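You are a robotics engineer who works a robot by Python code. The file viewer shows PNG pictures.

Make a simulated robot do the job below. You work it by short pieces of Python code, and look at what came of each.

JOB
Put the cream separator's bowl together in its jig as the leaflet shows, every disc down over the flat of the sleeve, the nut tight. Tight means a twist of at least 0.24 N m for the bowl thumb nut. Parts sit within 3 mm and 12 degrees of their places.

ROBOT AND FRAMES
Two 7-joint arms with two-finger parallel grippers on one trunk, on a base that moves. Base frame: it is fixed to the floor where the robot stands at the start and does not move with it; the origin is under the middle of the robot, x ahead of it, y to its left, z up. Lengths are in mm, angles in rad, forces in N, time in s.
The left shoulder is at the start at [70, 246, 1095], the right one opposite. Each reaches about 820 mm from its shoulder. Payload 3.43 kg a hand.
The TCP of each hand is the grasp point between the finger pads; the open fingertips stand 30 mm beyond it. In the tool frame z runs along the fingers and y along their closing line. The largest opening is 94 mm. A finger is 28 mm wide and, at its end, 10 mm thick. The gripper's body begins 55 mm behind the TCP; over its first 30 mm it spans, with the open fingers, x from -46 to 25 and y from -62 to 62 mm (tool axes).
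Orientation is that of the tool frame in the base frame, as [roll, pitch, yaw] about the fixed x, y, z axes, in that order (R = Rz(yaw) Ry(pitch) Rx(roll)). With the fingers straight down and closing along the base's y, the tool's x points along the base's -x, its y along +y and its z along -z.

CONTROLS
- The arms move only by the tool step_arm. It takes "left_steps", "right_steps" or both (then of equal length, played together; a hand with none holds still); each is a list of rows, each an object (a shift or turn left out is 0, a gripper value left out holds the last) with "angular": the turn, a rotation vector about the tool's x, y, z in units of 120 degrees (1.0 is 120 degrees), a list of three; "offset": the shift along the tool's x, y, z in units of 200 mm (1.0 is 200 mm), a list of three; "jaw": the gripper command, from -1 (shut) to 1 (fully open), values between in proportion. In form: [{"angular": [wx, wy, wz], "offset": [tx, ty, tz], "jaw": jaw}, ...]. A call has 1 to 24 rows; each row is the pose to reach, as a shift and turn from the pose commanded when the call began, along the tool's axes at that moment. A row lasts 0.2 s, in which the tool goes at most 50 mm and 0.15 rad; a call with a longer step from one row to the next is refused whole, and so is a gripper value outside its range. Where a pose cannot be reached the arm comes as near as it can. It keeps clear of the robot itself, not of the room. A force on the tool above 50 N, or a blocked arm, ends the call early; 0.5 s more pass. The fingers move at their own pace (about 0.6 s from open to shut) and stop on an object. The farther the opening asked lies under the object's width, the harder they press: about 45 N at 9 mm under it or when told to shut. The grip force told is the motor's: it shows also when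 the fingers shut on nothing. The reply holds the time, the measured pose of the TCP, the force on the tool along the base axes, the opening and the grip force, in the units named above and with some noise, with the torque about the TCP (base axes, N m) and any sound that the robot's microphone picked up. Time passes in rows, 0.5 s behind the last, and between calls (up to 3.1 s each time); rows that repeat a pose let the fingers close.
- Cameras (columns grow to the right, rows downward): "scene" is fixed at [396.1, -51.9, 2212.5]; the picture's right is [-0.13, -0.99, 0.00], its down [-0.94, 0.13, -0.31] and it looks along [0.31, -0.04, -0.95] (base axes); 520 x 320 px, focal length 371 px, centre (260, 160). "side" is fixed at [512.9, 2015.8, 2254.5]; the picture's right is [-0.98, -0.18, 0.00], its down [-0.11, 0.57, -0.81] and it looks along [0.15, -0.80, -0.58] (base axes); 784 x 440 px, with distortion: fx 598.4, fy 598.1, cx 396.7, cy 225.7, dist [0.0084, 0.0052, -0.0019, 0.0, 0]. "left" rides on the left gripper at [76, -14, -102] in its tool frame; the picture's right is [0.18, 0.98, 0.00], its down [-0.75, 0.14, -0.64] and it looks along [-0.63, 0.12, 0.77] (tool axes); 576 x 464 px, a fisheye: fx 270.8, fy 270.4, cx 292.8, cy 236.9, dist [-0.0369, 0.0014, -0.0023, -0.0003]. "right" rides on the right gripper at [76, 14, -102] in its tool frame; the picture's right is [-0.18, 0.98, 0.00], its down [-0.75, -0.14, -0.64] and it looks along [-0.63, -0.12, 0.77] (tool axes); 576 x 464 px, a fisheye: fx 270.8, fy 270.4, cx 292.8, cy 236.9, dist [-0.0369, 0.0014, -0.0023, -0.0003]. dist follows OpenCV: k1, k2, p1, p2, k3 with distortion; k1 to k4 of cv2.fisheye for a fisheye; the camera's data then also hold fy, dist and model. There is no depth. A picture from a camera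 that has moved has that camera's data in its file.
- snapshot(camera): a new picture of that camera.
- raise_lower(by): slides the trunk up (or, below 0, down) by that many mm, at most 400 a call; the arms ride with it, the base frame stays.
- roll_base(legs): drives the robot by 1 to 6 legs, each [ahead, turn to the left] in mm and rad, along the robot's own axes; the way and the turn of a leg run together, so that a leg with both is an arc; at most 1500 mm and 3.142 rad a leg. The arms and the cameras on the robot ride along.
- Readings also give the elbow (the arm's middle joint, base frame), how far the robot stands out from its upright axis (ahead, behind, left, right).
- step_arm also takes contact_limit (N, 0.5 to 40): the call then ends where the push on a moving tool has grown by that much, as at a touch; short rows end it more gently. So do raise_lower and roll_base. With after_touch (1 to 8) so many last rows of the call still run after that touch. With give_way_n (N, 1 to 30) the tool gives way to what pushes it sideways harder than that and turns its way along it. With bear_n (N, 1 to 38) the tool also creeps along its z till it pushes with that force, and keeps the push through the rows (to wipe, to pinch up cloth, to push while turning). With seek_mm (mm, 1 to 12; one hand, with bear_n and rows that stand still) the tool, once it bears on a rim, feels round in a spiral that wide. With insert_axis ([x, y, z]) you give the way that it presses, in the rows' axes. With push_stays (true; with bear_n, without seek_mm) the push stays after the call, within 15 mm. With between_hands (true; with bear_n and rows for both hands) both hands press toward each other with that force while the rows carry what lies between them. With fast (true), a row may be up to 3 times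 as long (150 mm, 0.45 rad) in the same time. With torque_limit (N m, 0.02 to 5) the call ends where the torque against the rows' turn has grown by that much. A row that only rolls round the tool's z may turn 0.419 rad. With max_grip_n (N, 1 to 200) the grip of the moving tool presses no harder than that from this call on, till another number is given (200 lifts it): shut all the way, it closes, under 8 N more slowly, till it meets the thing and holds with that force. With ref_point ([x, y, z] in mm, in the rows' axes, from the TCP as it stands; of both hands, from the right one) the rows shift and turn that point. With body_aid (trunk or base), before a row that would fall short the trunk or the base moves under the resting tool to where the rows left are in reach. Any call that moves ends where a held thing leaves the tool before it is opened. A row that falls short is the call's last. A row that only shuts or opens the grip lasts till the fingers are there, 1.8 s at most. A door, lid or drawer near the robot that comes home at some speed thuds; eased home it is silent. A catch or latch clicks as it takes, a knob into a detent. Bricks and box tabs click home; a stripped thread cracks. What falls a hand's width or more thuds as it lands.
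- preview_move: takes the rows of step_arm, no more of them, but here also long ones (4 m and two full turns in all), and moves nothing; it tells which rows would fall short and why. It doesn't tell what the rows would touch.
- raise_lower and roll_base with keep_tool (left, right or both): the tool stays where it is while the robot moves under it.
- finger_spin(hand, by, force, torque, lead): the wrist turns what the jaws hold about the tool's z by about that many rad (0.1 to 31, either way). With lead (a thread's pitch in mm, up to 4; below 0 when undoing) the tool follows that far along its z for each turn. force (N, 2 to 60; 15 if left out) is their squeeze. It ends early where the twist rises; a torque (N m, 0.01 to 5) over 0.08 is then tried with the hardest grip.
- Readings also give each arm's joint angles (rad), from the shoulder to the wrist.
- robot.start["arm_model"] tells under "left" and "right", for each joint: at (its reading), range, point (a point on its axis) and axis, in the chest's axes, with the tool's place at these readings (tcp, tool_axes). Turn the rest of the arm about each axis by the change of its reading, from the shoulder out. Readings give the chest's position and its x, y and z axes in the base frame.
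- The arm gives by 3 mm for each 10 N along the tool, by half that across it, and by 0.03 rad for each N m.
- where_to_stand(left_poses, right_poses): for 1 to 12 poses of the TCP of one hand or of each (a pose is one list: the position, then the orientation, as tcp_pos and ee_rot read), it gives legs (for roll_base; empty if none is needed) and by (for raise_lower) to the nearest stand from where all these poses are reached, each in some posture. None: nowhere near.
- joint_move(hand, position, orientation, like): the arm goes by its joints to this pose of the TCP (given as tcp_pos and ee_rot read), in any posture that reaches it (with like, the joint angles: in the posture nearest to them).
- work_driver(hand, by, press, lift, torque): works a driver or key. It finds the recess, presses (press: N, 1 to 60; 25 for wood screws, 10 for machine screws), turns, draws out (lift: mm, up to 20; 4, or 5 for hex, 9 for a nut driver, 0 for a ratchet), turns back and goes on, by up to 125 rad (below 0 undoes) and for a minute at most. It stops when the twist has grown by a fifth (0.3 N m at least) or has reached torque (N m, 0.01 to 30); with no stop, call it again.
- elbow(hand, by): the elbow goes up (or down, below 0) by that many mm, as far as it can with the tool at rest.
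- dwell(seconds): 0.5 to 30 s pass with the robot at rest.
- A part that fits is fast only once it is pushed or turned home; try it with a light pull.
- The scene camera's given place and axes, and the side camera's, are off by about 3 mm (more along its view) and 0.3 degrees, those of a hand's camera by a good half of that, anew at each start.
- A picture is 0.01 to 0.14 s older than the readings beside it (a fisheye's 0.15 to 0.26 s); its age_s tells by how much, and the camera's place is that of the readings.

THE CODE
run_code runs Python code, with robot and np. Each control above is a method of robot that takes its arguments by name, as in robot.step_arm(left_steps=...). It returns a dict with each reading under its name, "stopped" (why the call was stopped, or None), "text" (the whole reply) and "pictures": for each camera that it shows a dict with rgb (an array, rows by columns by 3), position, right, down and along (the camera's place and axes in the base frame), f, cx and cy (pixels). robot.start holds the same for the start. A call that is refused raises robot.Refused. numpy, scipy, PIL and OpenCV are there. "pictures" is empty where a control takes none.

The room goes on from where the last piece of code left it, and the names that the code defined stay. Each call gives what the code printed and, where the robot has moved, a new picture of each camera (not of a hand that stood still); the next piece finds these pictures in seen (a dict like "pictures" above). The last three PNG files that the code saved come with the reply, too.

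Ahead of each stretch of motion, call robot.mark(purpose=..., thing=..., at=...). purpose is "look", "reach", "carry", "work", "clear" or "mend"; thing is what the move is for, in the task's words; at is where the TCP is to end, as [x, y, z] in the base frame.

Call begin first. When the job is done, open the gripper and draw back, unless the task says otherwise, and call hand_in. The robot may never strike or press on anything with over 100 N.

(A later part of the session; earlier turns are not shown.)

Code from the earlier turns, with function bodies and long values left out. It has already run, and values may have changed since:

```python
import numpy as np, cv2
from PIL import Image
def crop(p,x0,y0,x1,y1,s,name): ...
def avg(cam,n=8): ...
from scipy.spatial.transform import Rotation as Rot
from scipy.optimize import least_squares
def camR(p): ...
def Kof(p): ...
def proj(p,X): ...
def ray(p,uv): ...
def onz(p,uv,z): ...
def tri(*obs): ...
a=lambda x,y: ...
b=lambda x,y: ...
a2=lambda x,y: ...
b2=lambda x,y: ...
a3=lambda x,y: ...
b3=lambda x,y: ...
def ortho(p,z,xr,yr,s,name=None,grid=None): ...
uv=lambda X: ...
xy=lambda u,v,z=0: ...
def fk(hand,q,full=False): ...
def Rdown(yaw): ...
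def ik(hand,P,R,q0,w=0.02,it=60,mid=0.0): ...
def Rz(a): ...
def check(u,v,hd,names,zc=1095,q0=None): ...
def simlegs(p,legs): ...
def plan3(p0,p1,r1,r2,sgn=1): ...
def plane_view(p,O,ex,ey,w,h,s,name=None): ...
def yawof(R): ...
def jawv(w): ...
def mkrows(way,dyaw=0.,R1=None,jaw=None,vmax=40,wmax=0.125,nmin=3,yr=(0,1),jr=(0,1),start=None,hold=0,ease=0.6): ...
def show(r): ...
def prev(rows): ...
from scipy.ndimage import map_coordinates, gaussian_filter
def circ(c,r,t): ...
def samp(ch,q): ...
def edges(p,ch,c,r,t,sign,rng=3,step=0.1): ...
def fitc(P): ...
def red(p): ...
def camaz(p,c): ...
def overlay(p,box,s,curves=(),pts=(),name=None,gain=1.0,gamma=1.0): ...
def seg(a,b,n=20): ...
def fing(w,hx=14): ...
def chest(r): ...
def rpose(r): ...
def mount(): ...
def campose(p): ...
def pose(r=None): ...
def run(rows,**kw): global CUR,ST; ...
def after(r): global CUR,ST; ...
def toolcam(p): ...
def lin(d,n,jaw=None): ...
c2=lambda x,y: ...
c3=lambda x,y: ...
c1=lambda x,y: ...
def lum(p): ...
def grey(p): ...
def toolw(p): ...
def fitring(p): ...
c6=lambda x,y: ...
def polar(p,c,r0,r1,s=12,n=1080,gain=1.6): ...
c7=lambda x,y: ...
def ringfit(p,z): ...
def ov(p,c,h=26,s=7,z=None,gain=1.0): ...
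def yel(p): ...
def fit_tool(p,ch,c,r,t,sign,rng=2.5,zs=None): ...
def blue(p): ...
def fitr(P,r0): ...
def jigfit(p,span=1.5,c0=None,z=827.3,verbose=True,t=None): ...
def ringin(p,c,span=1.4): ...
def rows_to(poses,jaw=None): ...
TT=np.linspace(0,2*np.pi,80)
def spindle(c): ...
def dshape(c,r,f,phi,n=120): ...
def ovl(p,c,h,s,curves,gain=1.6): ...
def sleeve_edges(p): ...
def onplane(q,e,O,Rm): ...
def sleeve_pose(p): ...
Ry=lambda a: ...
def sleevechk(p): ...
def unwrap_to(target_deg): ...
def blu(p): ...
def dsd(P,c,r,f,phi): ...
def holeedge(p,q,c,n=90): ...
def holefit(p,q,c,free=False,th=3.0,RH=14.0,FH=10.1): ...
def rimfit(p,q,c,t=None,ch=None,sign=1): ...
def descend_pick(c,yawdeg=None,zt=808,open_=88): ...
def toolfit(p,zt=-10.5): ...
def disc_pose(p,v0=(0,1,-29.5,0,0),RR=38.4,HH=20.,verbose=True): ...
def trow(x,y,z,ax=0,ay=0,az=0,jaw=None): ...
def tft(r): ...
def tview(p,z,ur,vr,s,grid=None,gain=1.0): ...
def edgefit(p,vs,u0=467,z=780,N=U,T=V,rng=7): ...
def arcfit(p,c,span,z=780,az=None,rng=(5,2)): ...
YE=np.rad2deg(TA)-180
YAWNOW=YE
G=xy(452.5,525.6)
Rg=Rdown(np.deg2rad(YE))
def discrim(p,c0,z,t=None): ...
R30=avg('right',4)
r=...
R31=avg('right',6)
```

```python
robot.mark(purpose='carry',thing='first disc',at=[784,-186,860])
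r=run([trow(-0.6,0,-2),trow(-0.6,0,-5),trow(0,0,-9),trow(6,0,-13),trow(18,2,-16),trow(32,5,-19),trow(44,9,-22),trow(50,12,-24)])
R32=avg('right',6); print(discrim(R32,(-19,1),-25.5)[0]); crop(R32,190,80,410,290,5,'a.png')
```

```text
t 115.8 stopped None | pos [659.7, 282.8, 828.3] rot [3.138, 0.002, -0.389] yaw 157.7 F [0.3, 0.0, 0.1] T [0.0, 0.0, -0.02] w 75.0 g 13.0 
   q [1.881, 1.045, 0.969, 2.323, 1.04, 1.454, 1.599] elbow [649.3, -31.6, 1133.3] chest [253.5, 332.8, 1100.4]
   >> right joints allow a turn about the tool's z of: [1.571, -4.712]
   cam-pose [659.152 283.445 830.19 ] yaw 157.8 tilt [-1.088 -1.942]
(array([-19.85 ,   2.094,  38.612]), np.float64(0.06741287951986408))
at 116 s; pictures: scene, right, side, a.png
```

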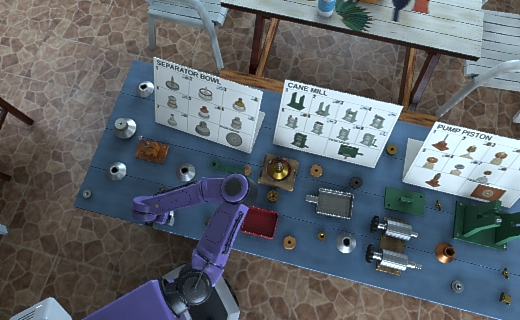

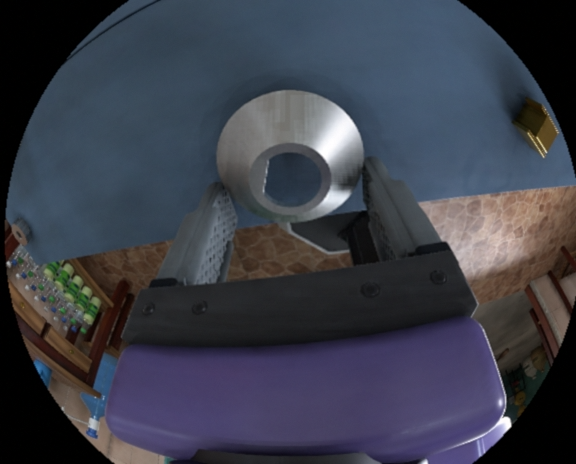

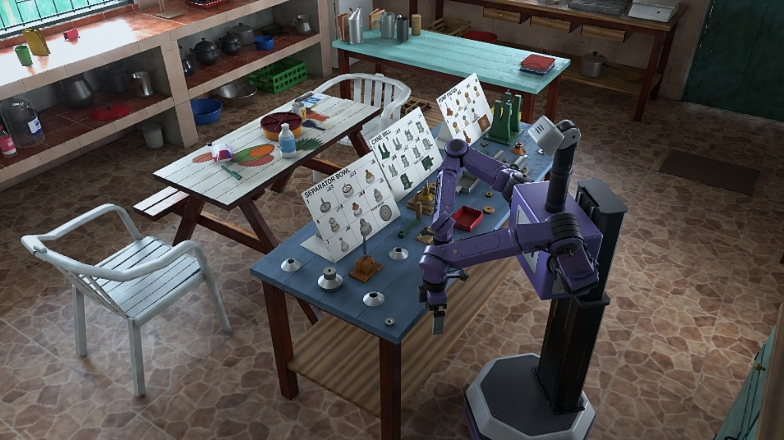

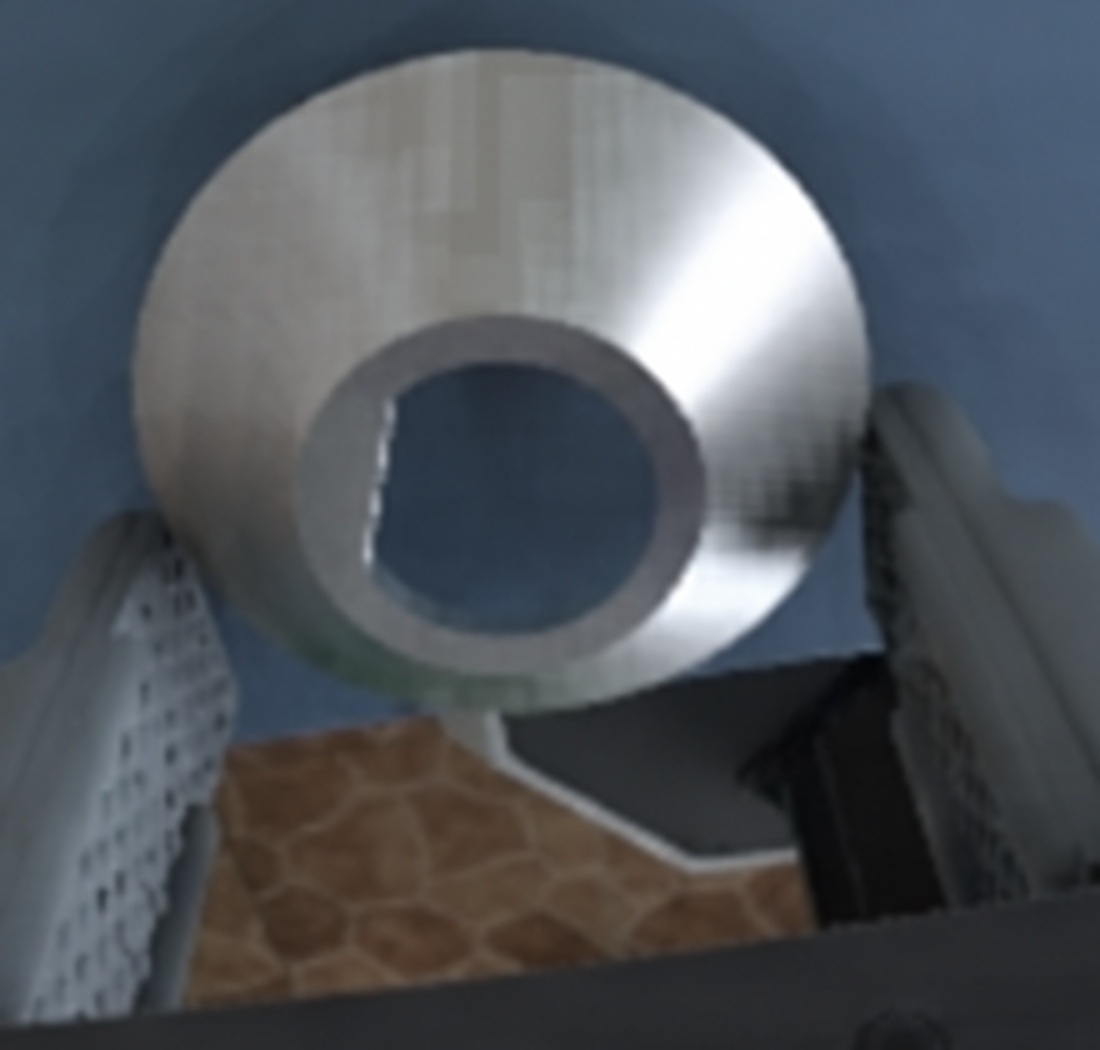

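```python
def held_disc(p,c0=(-20,2),z0=-25,ph0=None,name=None):
    q=toolw(p); f,e=discrim(p,c0,z0)
    z=z0-(38.4/f[0][2]-1)*(102.5-z0); f,e=discrim(p,f[0][:2],z); c=np.array([f[0][0],f[0][1],z+20])
    # flat: strongest straight edge 10.6 mm from the centre
    L=lum(p); best=[]
    for ph in np.deg2rad(np.arange(0,360,0.5)):
        n=np.array([np.cos(ph),np.sin(ph),0]); t=np.array([-n[1],n[0],0]); s=np.linspace(-7.5,7.5,16)[:,None]
        best.append(max(abs(np.mean(samp(L,proj(q,c+s*t+n*(d+0.45)))-samp(L,proj(q,c+s*t+n*(d-0.45))))) for d in (10.3,10.6,10.9)))
    best=np.array(best); A=np.arange(0,360,0.5)
    if ph0 is not None: best=best*(abs((A-ph0+180)%360-180)<25)
    ph=A[best.argmax()]; print('rim',f,'z %.1f'%z,'flat %.1f'%ph)
    if name: Image.fromarray(ovl(q,c,22,20,[dshape(c,13.9,10.6,np.deg2rad(ph)),circ(c,18.7,TT)],1.3)).save(name)
    return c,ph
hc,hph=held_disc(R32,ph0=250,name='a.png')
```

```text
rim (array([-20.174,   2.156,  38.393]), np.float64(0.08721164806716075)) z -24.8 flat 248.5
at 116 s; pictures: a.png
```

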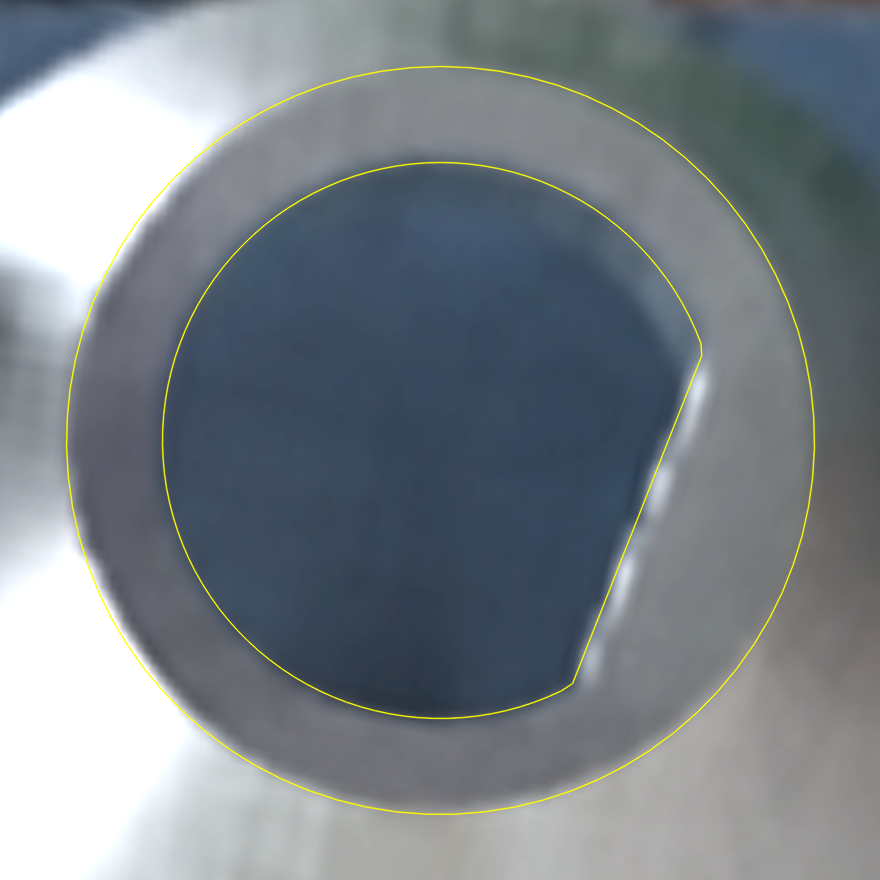

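```python
JT=np.array([782.6,-185.4,0]); FLAT=-22.0
def carry_disc(hc,hph,yaw_place,via,zstop=897,vmax=34):
    global YAWNOW
    Rg=Rdown(np.deg2rad(yaw_place)); T=JT-Rg@np.array([-hc[0],hc[1]-1.6,0])
    rows=mkrows(list(via)+[T+[-6,22,950],T+[0,0,944],T+[0,0,925],T+[0,0,zstop]],unwrap_to(yaw_place),vmax=vmax,yr=(0.02,0.8))
    print(len(rows),T); r=run(rows); YAWNOW=yaw_place; return r
r=carry_disc(hc,249,-271,[[700,190,880],[745,-20,942]])
R33=avg('right',8); crop(R33,190,50,400,290,5,'a.png')
hc,hph=held_disc(R33,ph0=249,name='b.png')
```

```text
20 [ 783.508 -165.239   -0.   ]
t 120.3 stopped None | pos [784.9, -167.7, 894.5] rot [3.138, 0.0, -1.587] yaw 89.1 F [-0.2, 0.6, 0.2] T [-0.02, -0.01, -0.02] w 75.0 g 12.4 
   q [2.136, 1.958, 1.166, 1.593, 0.648, 2.107, 0.909] elbow [451.5, -154.8, 1049.0] chest [253.3, 333.0, 1102.4]
   >> right joints allow a turn about the tool's z of: [2.793, -4.014]
   cam-pose [ 783.344 -166.395  895.039] yaw 89.1 tilt [-6.993 -0.759]
rim (array([-20.305,   2.093,  38.391]), np.float64(0.10488080558362611)) z -25.0 flat 247.0
at 120 s; pictures: scene, right, side, a.png, b.png
```

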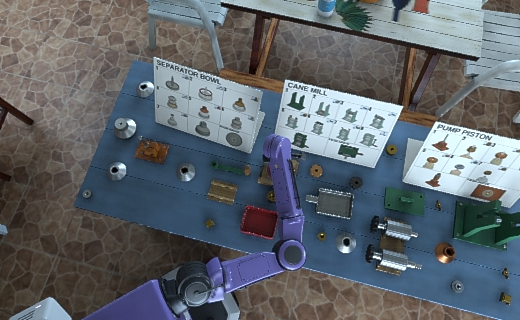

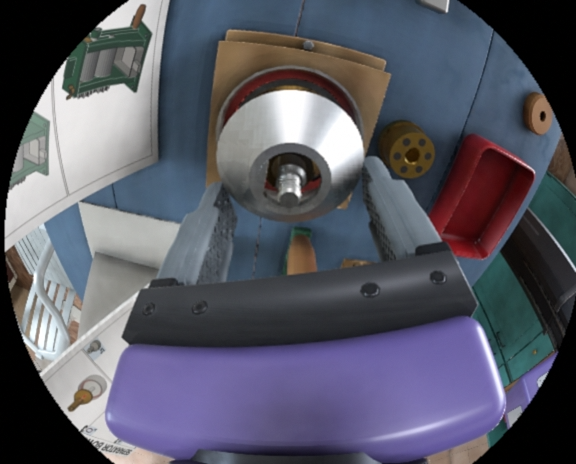

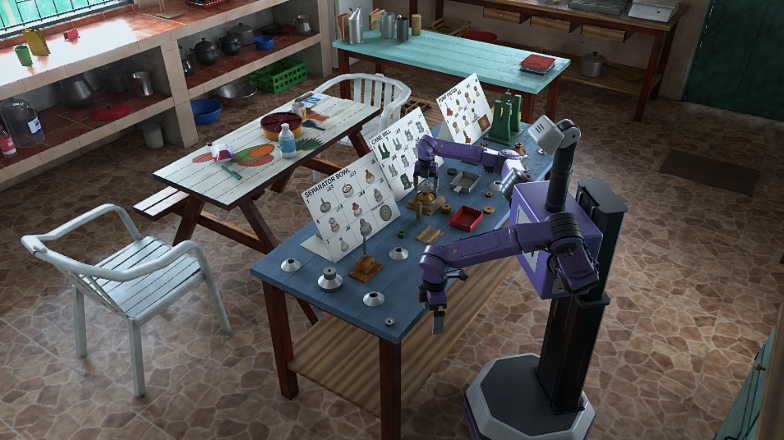

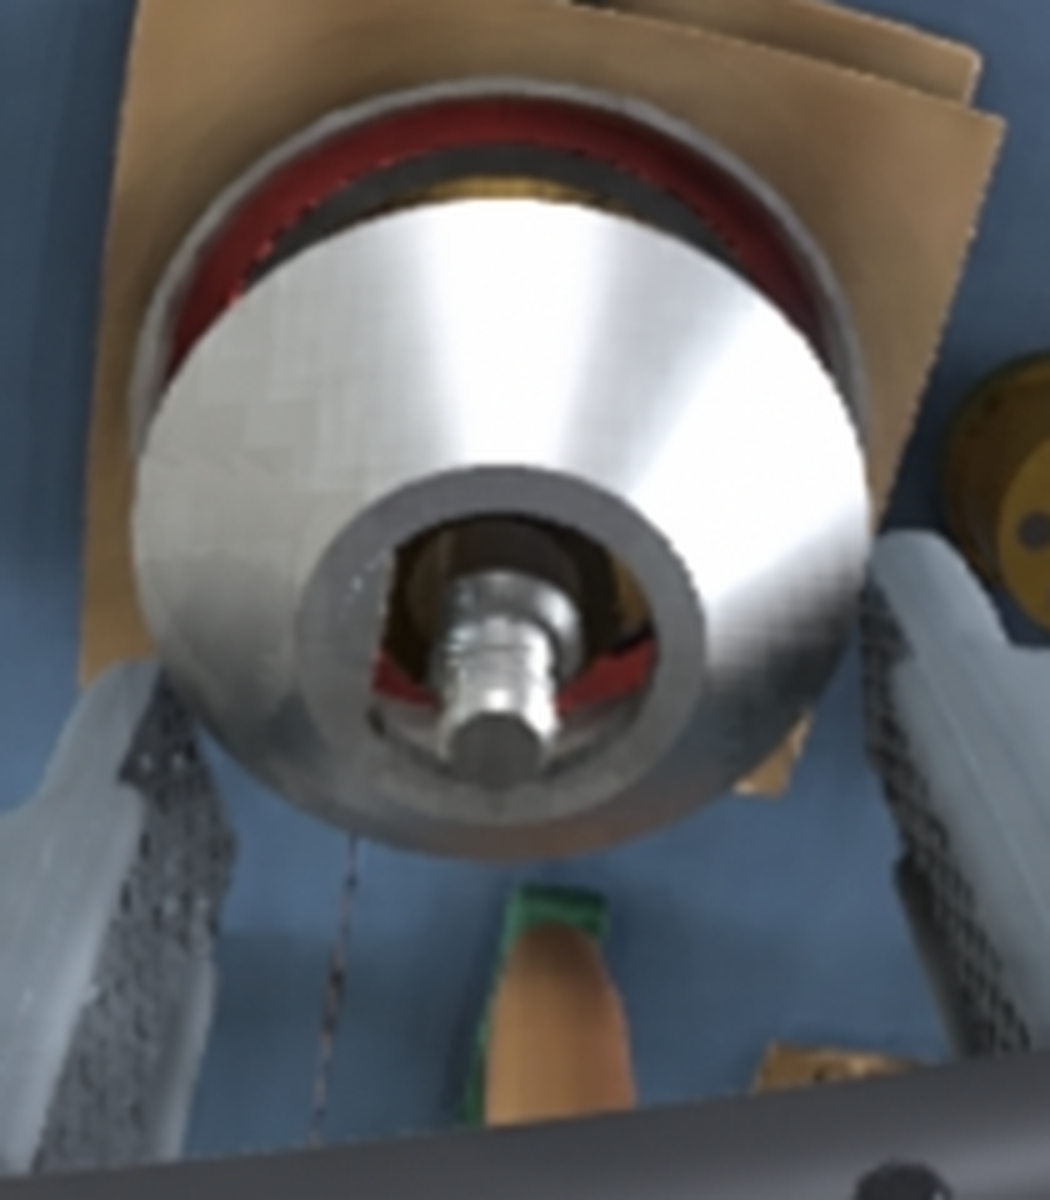

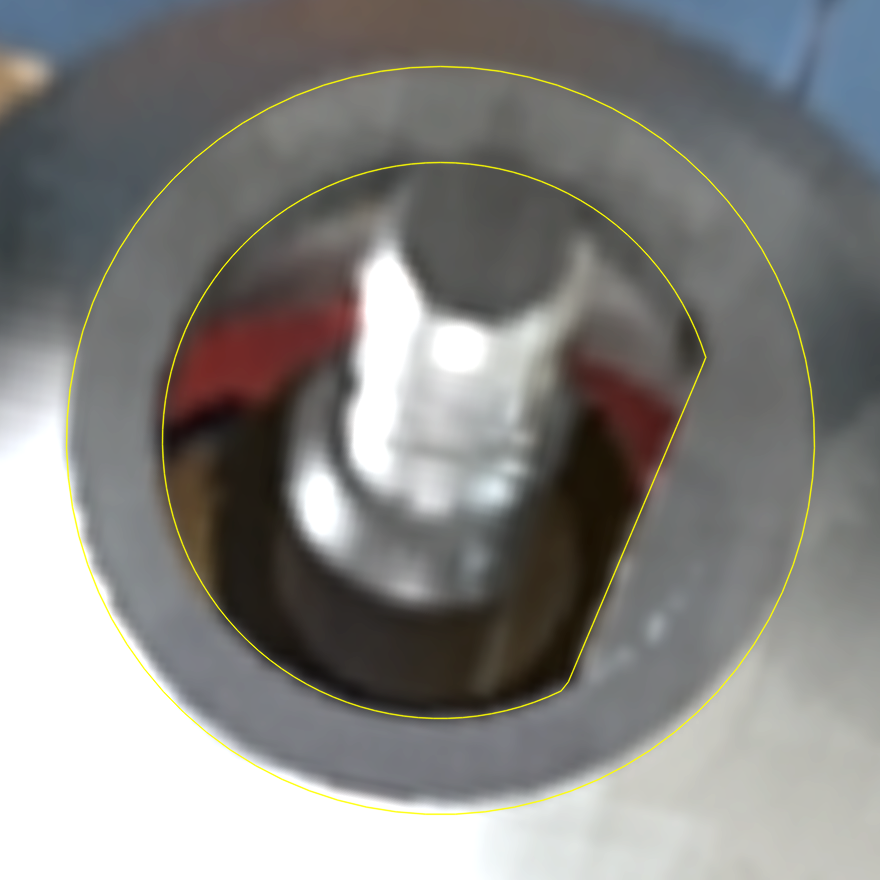

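```python
def align(p,hc,span=1.25,name='b.png'):
    P,R=pose(); h=P+R@np.array([-hc[0],hc[1],-hc[2]]); jc=jigfit(p,span,c0=h)
    off=h[:2]-jc[:2]; print('hole',h,'off',off,'in tool',R[:2,:2].T@off)
    cs=[dshape(np.array([jc[0],jc[1],886.]),8,6,np.deg2rad(FLAT)),circ([jc[0],jc[1],902.5],4.6,TT),dshape(np.array([jc[0],jc[1],875.]),13.3,10.2,np.deg2rad(FLAT))]
    Image.fromarray(np.hstack([ovl(p,h,18,20,cs,1.5),ovl(p,h,18,20,[],3.0)])).save(name)
    return h,jc
h,jc=align(R33,hc)
```

```text
jig free (array([ 781.283, -185.44 ,   49.37 ]), np.float64(0.07778883111084411)) fixed r [ 781.435 -184.68   827.3  ]
hole [ 780.913 -186.67   890.116] off [-0.523 -1.99 ] in tool [1.998 0.493]
at 120 s; pictures: b.png
```

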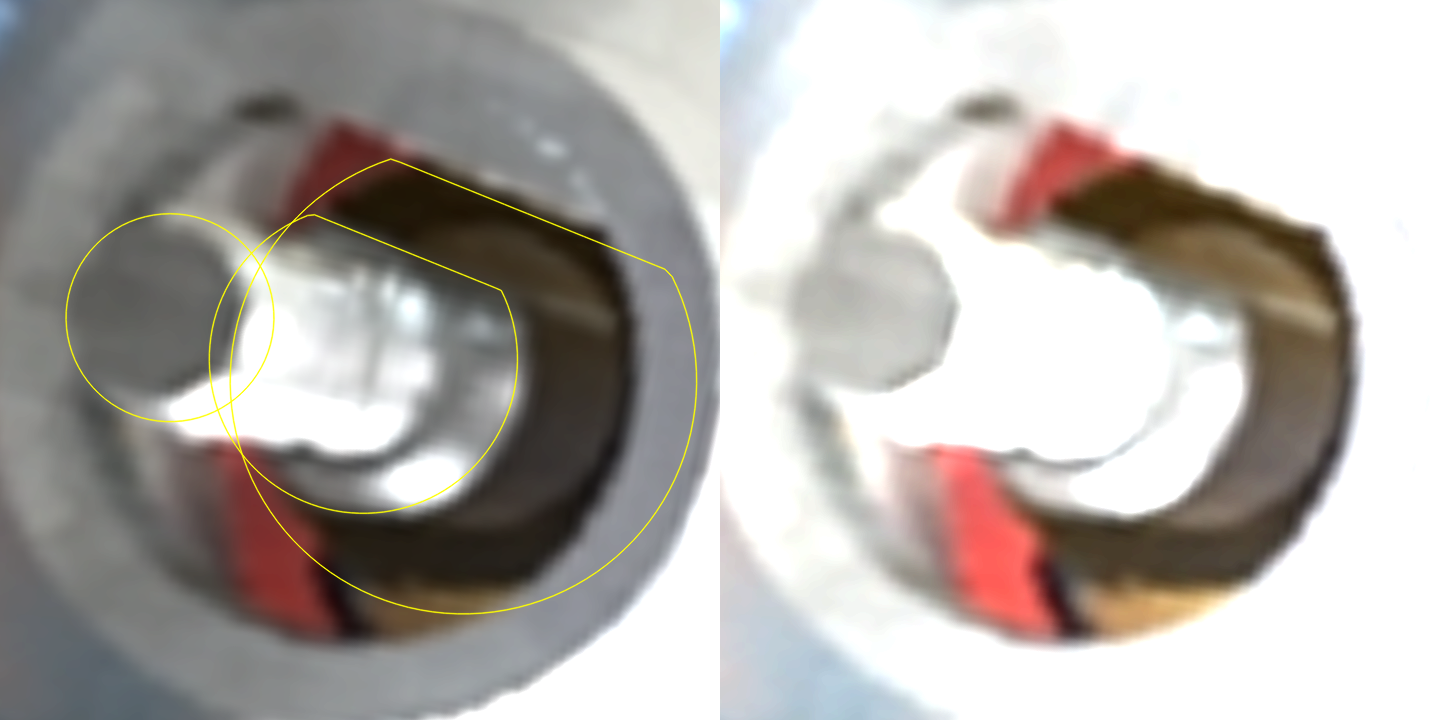

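```python
def lower_disc(d,zend=859.5,dyaw=0,lim=2.5):
    P,R=pose(); T=P+[d[0],d[1],0]; T[2]=0; Rg=Rz(np.deg2rad(dyaw))@R
    zs=[z for z in (P[2]-1.5,P[2]-4.5) if z>888]+[887,885,883.5,882,880.5,879,877]+list(np.linspace(874,zend,max(2,int((874-zend)/3)+1)))
    return run(rows_to([(T+[0,0,z],Rg) for z in zs]),contact_limit=lim)
r=lower_disc([0.5,1.6])
R34=avg('right',8); crop(R34,190,50,400,290,5,'a.png')
hc2,hph=held_disc(R34,ph0=249); h,jc=align(R34,hc2)
```

```text
t 122.4 stopped stopped in row 8 (right hand): the force on the tool changed by as much as was asked; the commanded pose now lies on the row's line, as far along as the tool got | pos [785.8, -164.7, 882.3] rot [3.138, 0.0, -1.587] yaw 89.1 F [0.5, -0.5, 0.0] T [0.0, 0.01, -0.03] w 75.0 g 12.5 
   q [2.155, 1.962, 1.121, 1.593, 0.661, 2.066, 0.937] elbow [450.9, -150.9, 1045.3] chest [253.1, 332.8, 1102.4]
   >> right joints allow a turn about the tool's z of: [2.793, -4.014]
   >> stopped in row 8 (right hand): the force on the tool changed by as much as was asked; the commanded pose now lies on the row's line, as far along as the tool got
   cam-pose [ 785.158 -163.839  882.537] yaw 89.1 tilt [-5.582 -1.053]
rim (array([-20.185,   1.917,  38.312]), np.float64(0.2485022495377791)) z -25.9 flat 248.5
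jig free (array([ 782.194, -183.934,   49.933]), np.float64(0.0961602955796188)) fixed r [ 782.212 -183.85   827.3  ]
hole [ 782.888 -183.997  876.702] off [ 0.676 -0.147] in tool [ 0.136 -0.678]
at 122 s; pictures: scene, right, side, a.png, b.png
```

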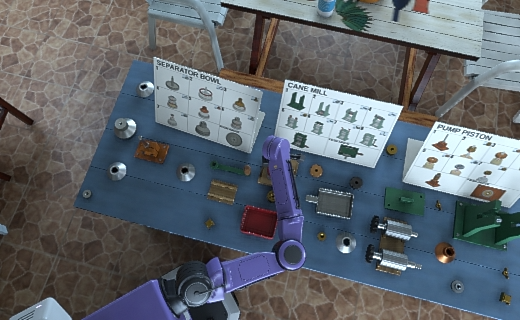

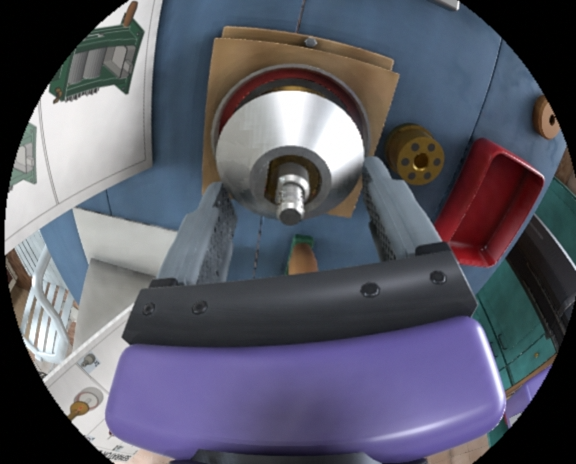

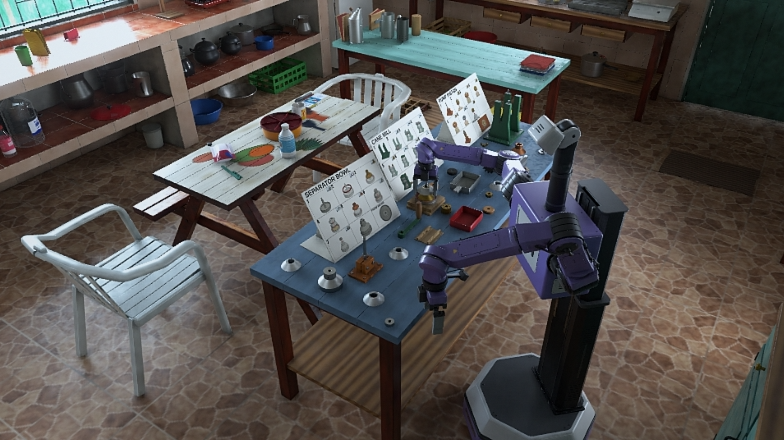

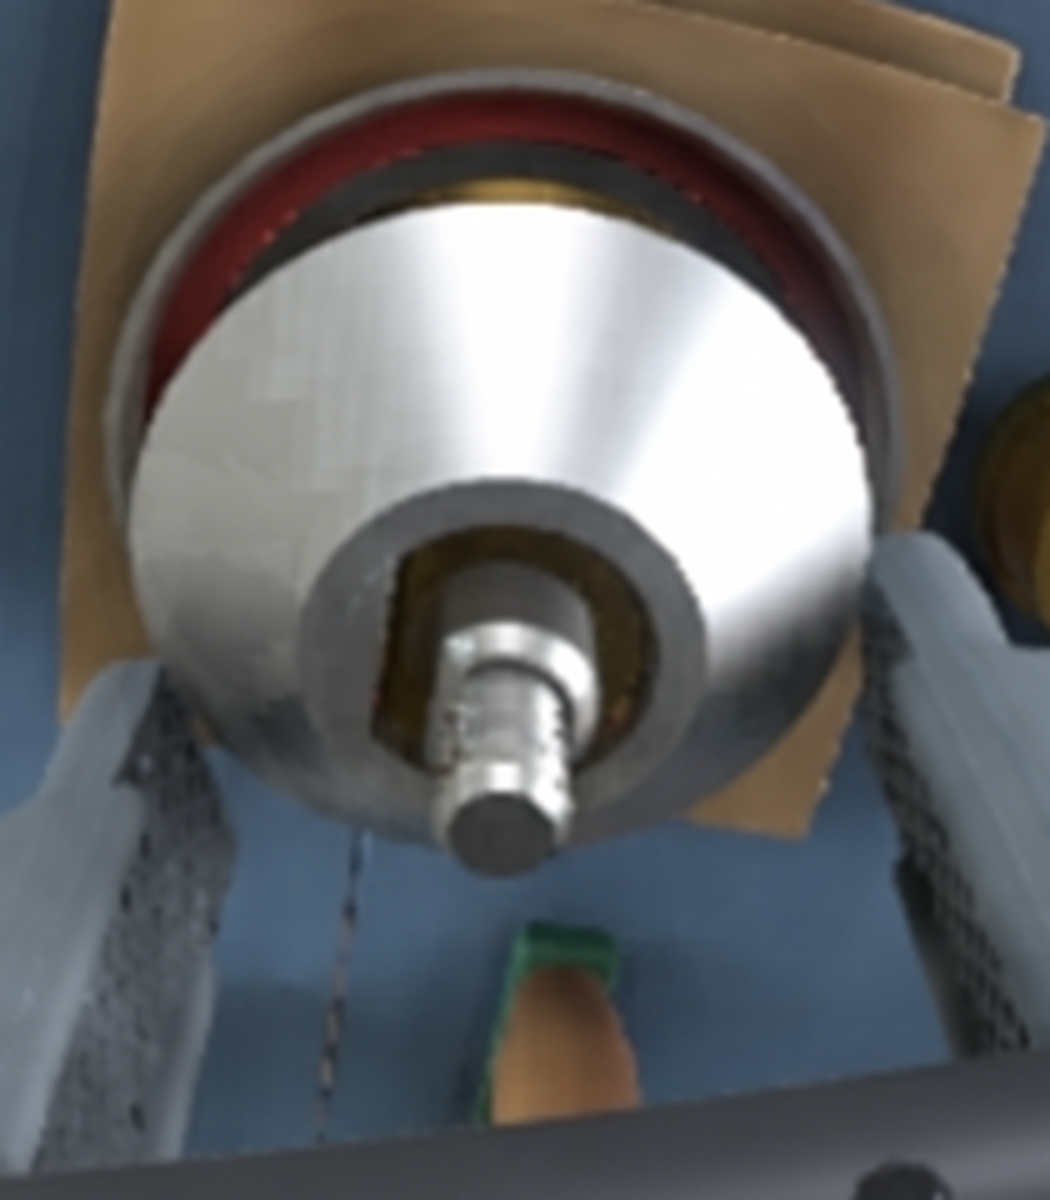

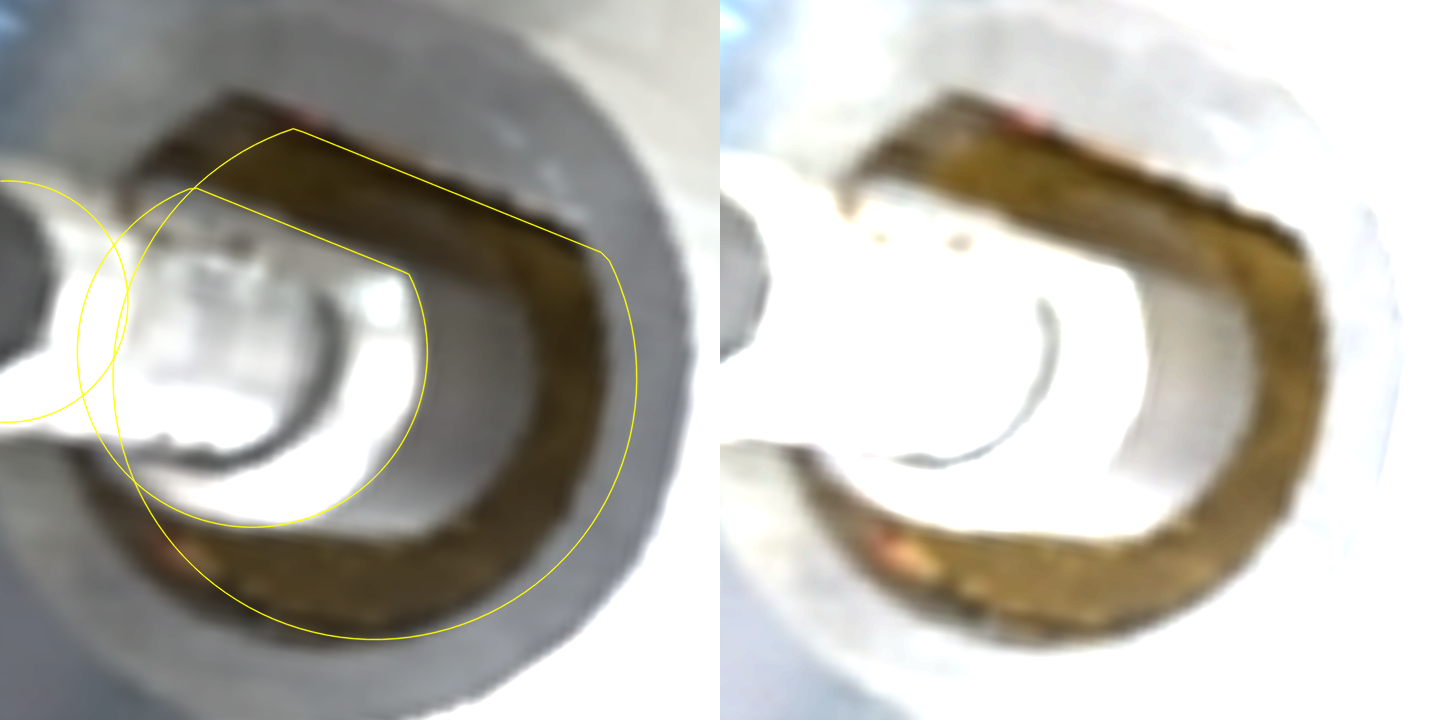

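```python
def colgrad(p,q,P,N,ds):
    im=p['rgb'].astype(float); X=(P[None]+ds[:,None,None]*N[None]).reshape(-1,3); w=proj(q,X)
    v=np.stack([samp(np.sqrt(im[...,k]+10),w).reshape(len(ds),len(P)) for k in range(3)],-1)
    return np.linalg.norm(np.gradient(gaussian_filter(v,(1.5,0,0)),axis=0),axis=-1)
def disc_model(ph):
    t=np.r_[np.pi+np.linspace(-1.6,1.6,60),np.linspace(-1.0,1.0,24)]; Ps=[circ([0,0,0],38.4,t)]; Ns=[circ([0,0,0],1,t)]
    t=np.pi+np.linspace(-2.3,2.3,50); Ps.append(circ([0,0,20],18.6,t)); Ns.append(circ([0,0,0],1,t))
    t=np.pi+np.linspace(-1.9,1.9,44); t=t[abs((t-ph+np.pi)%(2*np.pi)-np.pi)>0.8]; Ps.append(circ([0,0,20],13.95,t)); Ns.append(circ([0,0,0],1,t))
    return np.vstack(Ps),np.vstack(Ns)
def disc3d(p,v0,ph,name=None):
    q=toolw(p); v=np.array(v0,float); M,N=disc_model(np.deg2rad(ph))
    for rg in (2.6,1.6,1.0,0.8):
        Rm=Rot.from_rotvec([v[3],v[4],0]).as_matrix(); P=M@Rm.T+v[:3]; Nn=N@Rm.T; ds=np.arange(-rg,rg+.01,0.1)
        g=colgrad(p,q,P,Nn,ds); k=g.argmax(0); w=np.minimum(g.max(0)/np.median(g.max(0)),1.0)*((k>0)&(k<len(ds)-1))
        e=proj(q,P+ds[k][:,None]*Nn); tn=proj(q,P+np.cross(Rm[:,2],Nn)*0.3)-proj(q,P); tn/=np.linalg.norm(tn,axis=1)[:,None]; n2=np.stack([tn[:,1],-tn[:,0]],1)
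        f=lambda v:w*((proj(q,M@Rot.from_rotvec([v[3],v[4],0]).as_matrix().T+v[:3])-e)*n2).sum(1)
        s=least_squares(f,v,loss='cauchy',f_scale=0.4); v=s.x
    Rm=Rot.from_rotvec([v[3],v[4],0]).as_matrix(); top=v[:3]+20*Rm[:,2]
    print('disc rim',v[:3],'tilt mrad',v[3:]*1000,'hole',top,'res %.2f'%np.median(abs(s.fun)))
    if name: overlay(q,(200,70,380,240),6,[C@Rm.T+v[:3] for C in (circ([0,0,0],38.4,TT),circ([0,0,20],18.6,TT),dshape(np.array([0,0,20.]),13.95,10.6,np.deg2rad(ph)))],name=name)
    return v,Rm
for p in (R32,R33): disc3d(p,[-20.2,2.1,-25,0,0],249)
v,Rm=disc3d(R34,[-20.2,2.1,-24.5,0,0.08],249,'a.png')
P,R=pose(); Rw=R@np.diag([-1,1,-1.]); hb=P+Rw@(v[:3]+17*Rm[:,2]); print('hole underside',hb,'axis',Rw@Rm[:,2],'off',hb[:2]-jc[:2])
```

```text
disc rim [-20.239   2.164 -24.503] tilt mrad [1.739 1.547] hole [-20.208   2.129  -4.503] res 0.19
disc rim [-20.467   2.22  -24.676] tilt mrad [ 0.427 15.217] hole [-20.163   2.212  -4.678] res 0.13
disc rim [-20.53    2.225 -24.285] tilt mrad [-1.649 59.063] hole [-19.35    2.258  -4.32 ] res 0.16
hole underside [ 782.554 -183.335  875.257] axis [0.005 0.06  0.998] off [0.342 0.515]
at 122 s; pictures: a.png
```

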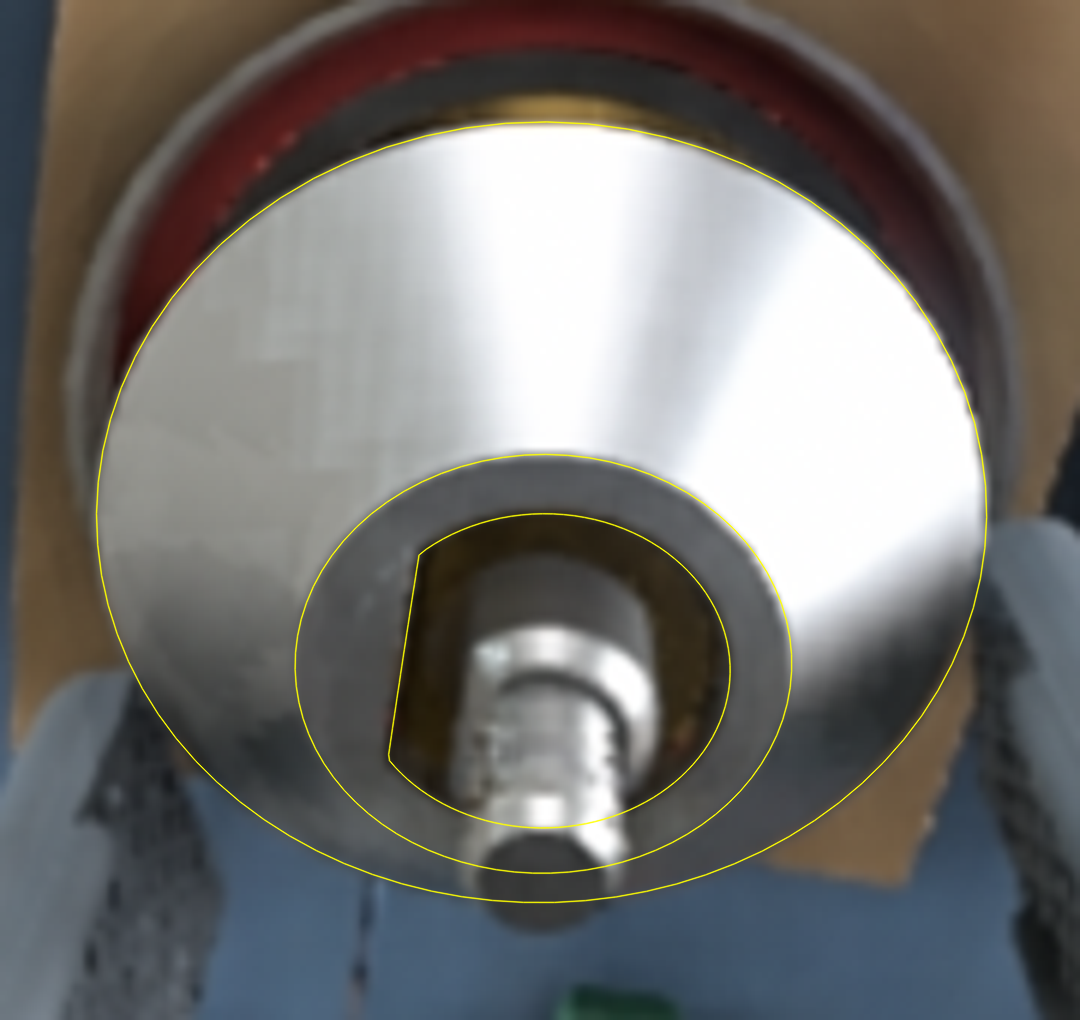

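```python
P,R=pose(); HT=np.array([19.5,0.6,7.3]); h0=P+R@HT; ps=[]
for dx,dz,g in ((1.0,0,0.2),(1.8,-0.5,0.4),(2.0,-1.6,0.6),(2.0,-3,0.8),(1.8,-5,1),(1.5,-7.5,1),(1.5,-10.5,1),(1.5,-13.5,1),(1.5,-16.5,1),(1.5,-19,1),(1.5,-21,1),(1.5,-22.5,1)):
    Ri=R@Ry(-0.04*g); ps.append((h0+R[:,0]*dx+[0,0,dz]-Ri@HT,Ri))
r=run(rows_to(ps),contact_limit=3.5)
R35=avg('right',8); v,Rm=disc3d(R35,v,249,'a.png'); jc=jigfit(R35,1.25)
P,R=pose(); Rw=R@np.diag([-1,1,-1.]); hb=P+Rw@(v[:3]+17*Rm[:,2]); print('hole underside',hb,'axis',Rw@Rm[:,2],'off',hb[:2]-jc[:2])
```

```text
t 125.2 stopped None | pos [783.9, -163.7, 859.5] rot [-3.141, 0.04, -1.588] yaw 89.0 F [0.3, -1.1, -0.3] T [0.02, 0.01, 0.01] w 75.0 g 12.5 
   q [2.196, 1.983, 1.052, 1.567, 0.712, 2.0, 0.946] elbow [448.1, -146.3, 1037.3] chest [253.2, 333.0, 1102.4]
   >> right joints allow a turn about the tool's z of: [2.793, -4.014]
   cam-pose [ 782.414 -164.636  861.426] yaw 89.2 tilt [ 2.751 39.381]
disc rim [-20.644   2.194 -23.921] tilt mrad [ 0.314 -6.551] hole [-20.775   2.188  -3.922] res 0.19
jig free (array([ 780.668, -185.079,   49.511]), np.float64(0.07824882766575314)) fixed r [ 780.785 -184.485  827.3  ]
hole underside [ 779.941 -185.067  853.686] axis [-0.003 -0.046  0.999] off [-0.843 -0.582]
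at 125 s; pictures: scene, right, side, a.png
```

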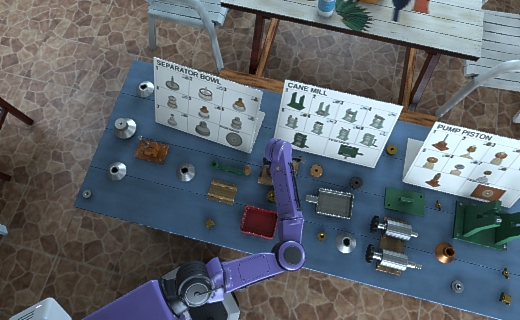

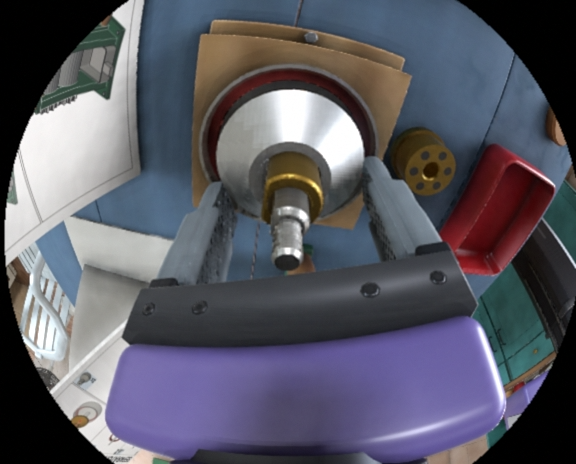

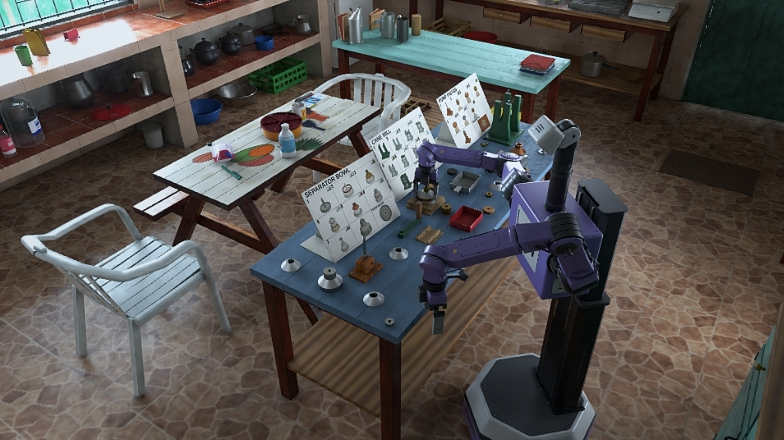

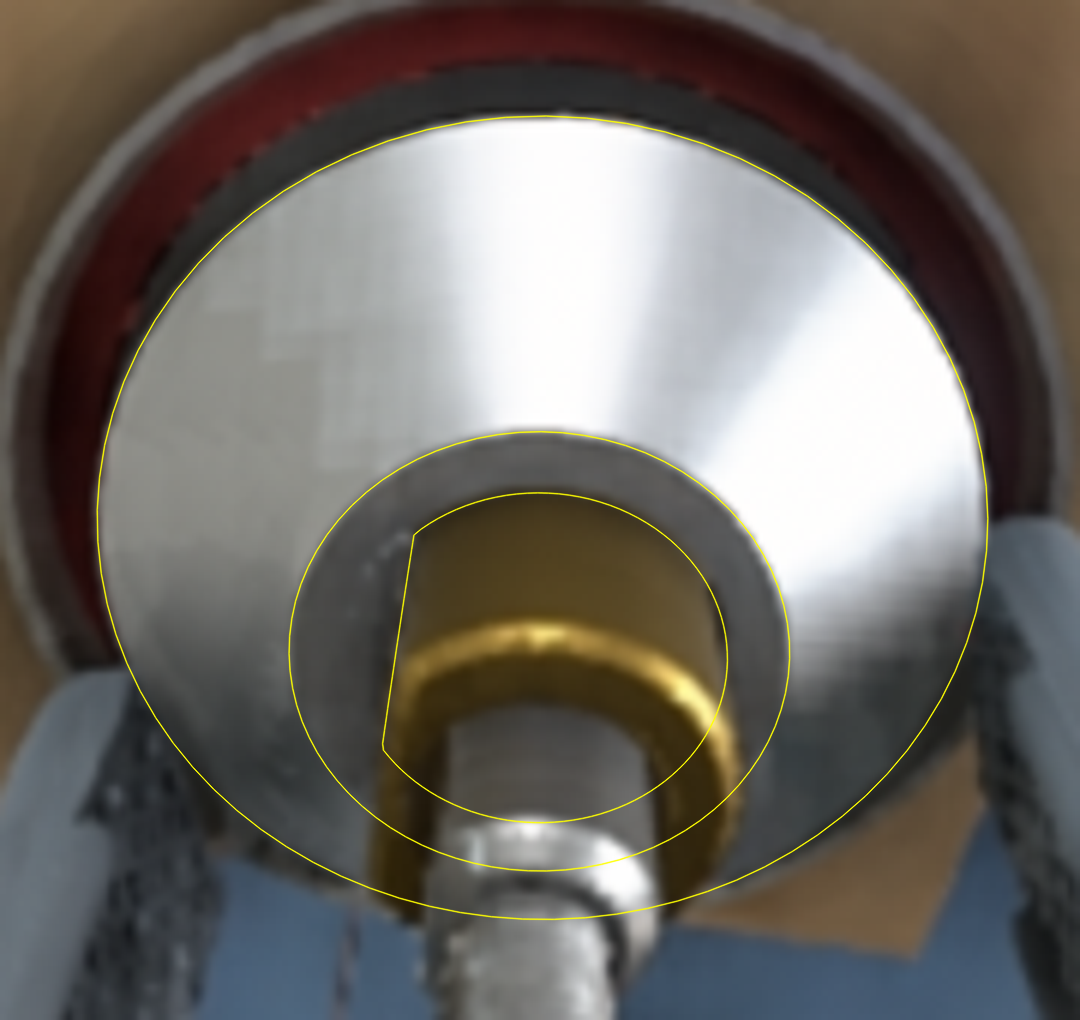

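```python
robot.mark(purpose='clear',thing='first disc',at=[float(x) for x in pose()[0]+[0,0,80]])
r=run([{'jaw':jawv(86)}])
def seated(p,z0,name='a.png'):
    P,R=pose(); Rw=R@np.diag([-1,1,-1.]); jc=jigfit(p,1.25)
    o=Rw.T@(np.array([jc[0],jc[1],z0])-P); ax=Rw.T@np.array([0,0,1.]); ph=(FLAT-np.rad2deg(yawof(R)))%360
    v,Rm=disc3d(p,[*o,-ax[1],ax[0]],ph,name); c=P+Rw@v[:3]; print('seated rim at',c,'off',c[:2]-jc[:2],'axis',Rw@Rm[:,2]); return c
R36=avg('right',8); c=seated(R36,825)
```

```text
t 125.8 stopped None | pos [784.1, -163.8, 859.2] rot [3.14, 0.04, -1.588] yaw 89.0 F [-0.5, 0.3, -0.7] T [-0.04, 0.01, 0.01] w 86.0 g 0.0 
   q [2.197, 1.983, 1.051, 1.567, 0.712, 1.998, 0.946] elbow [450.4, -152.3, 1036.8] chest [253.2, 333.0, 1102.4]
   >> right joints allow a turn about the tool's z of: [2.793, -4.014]
   cam-pose [ 782.604 -164.71   861.045] yaw 89.2 tilt [ 2.606 39.647]
jig free (array([ 780.837, -184.609,   49.913]), np.float64(0.09477770448795297)) fixed r [ 780.864 -184.503  827.3  ]
disc rim [-21.346   2.408 -33.953] tilt mrad [15.628 23.251] hole [-20.881   2.095 -13.961] res 0.17
seated rim at [ 779.972 -184.655  826.266] off [-0.892 -0.152] axis [ 0.013 -0.017  1.   ]
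at 126 s; pictures: scene, right, side, a.png
```

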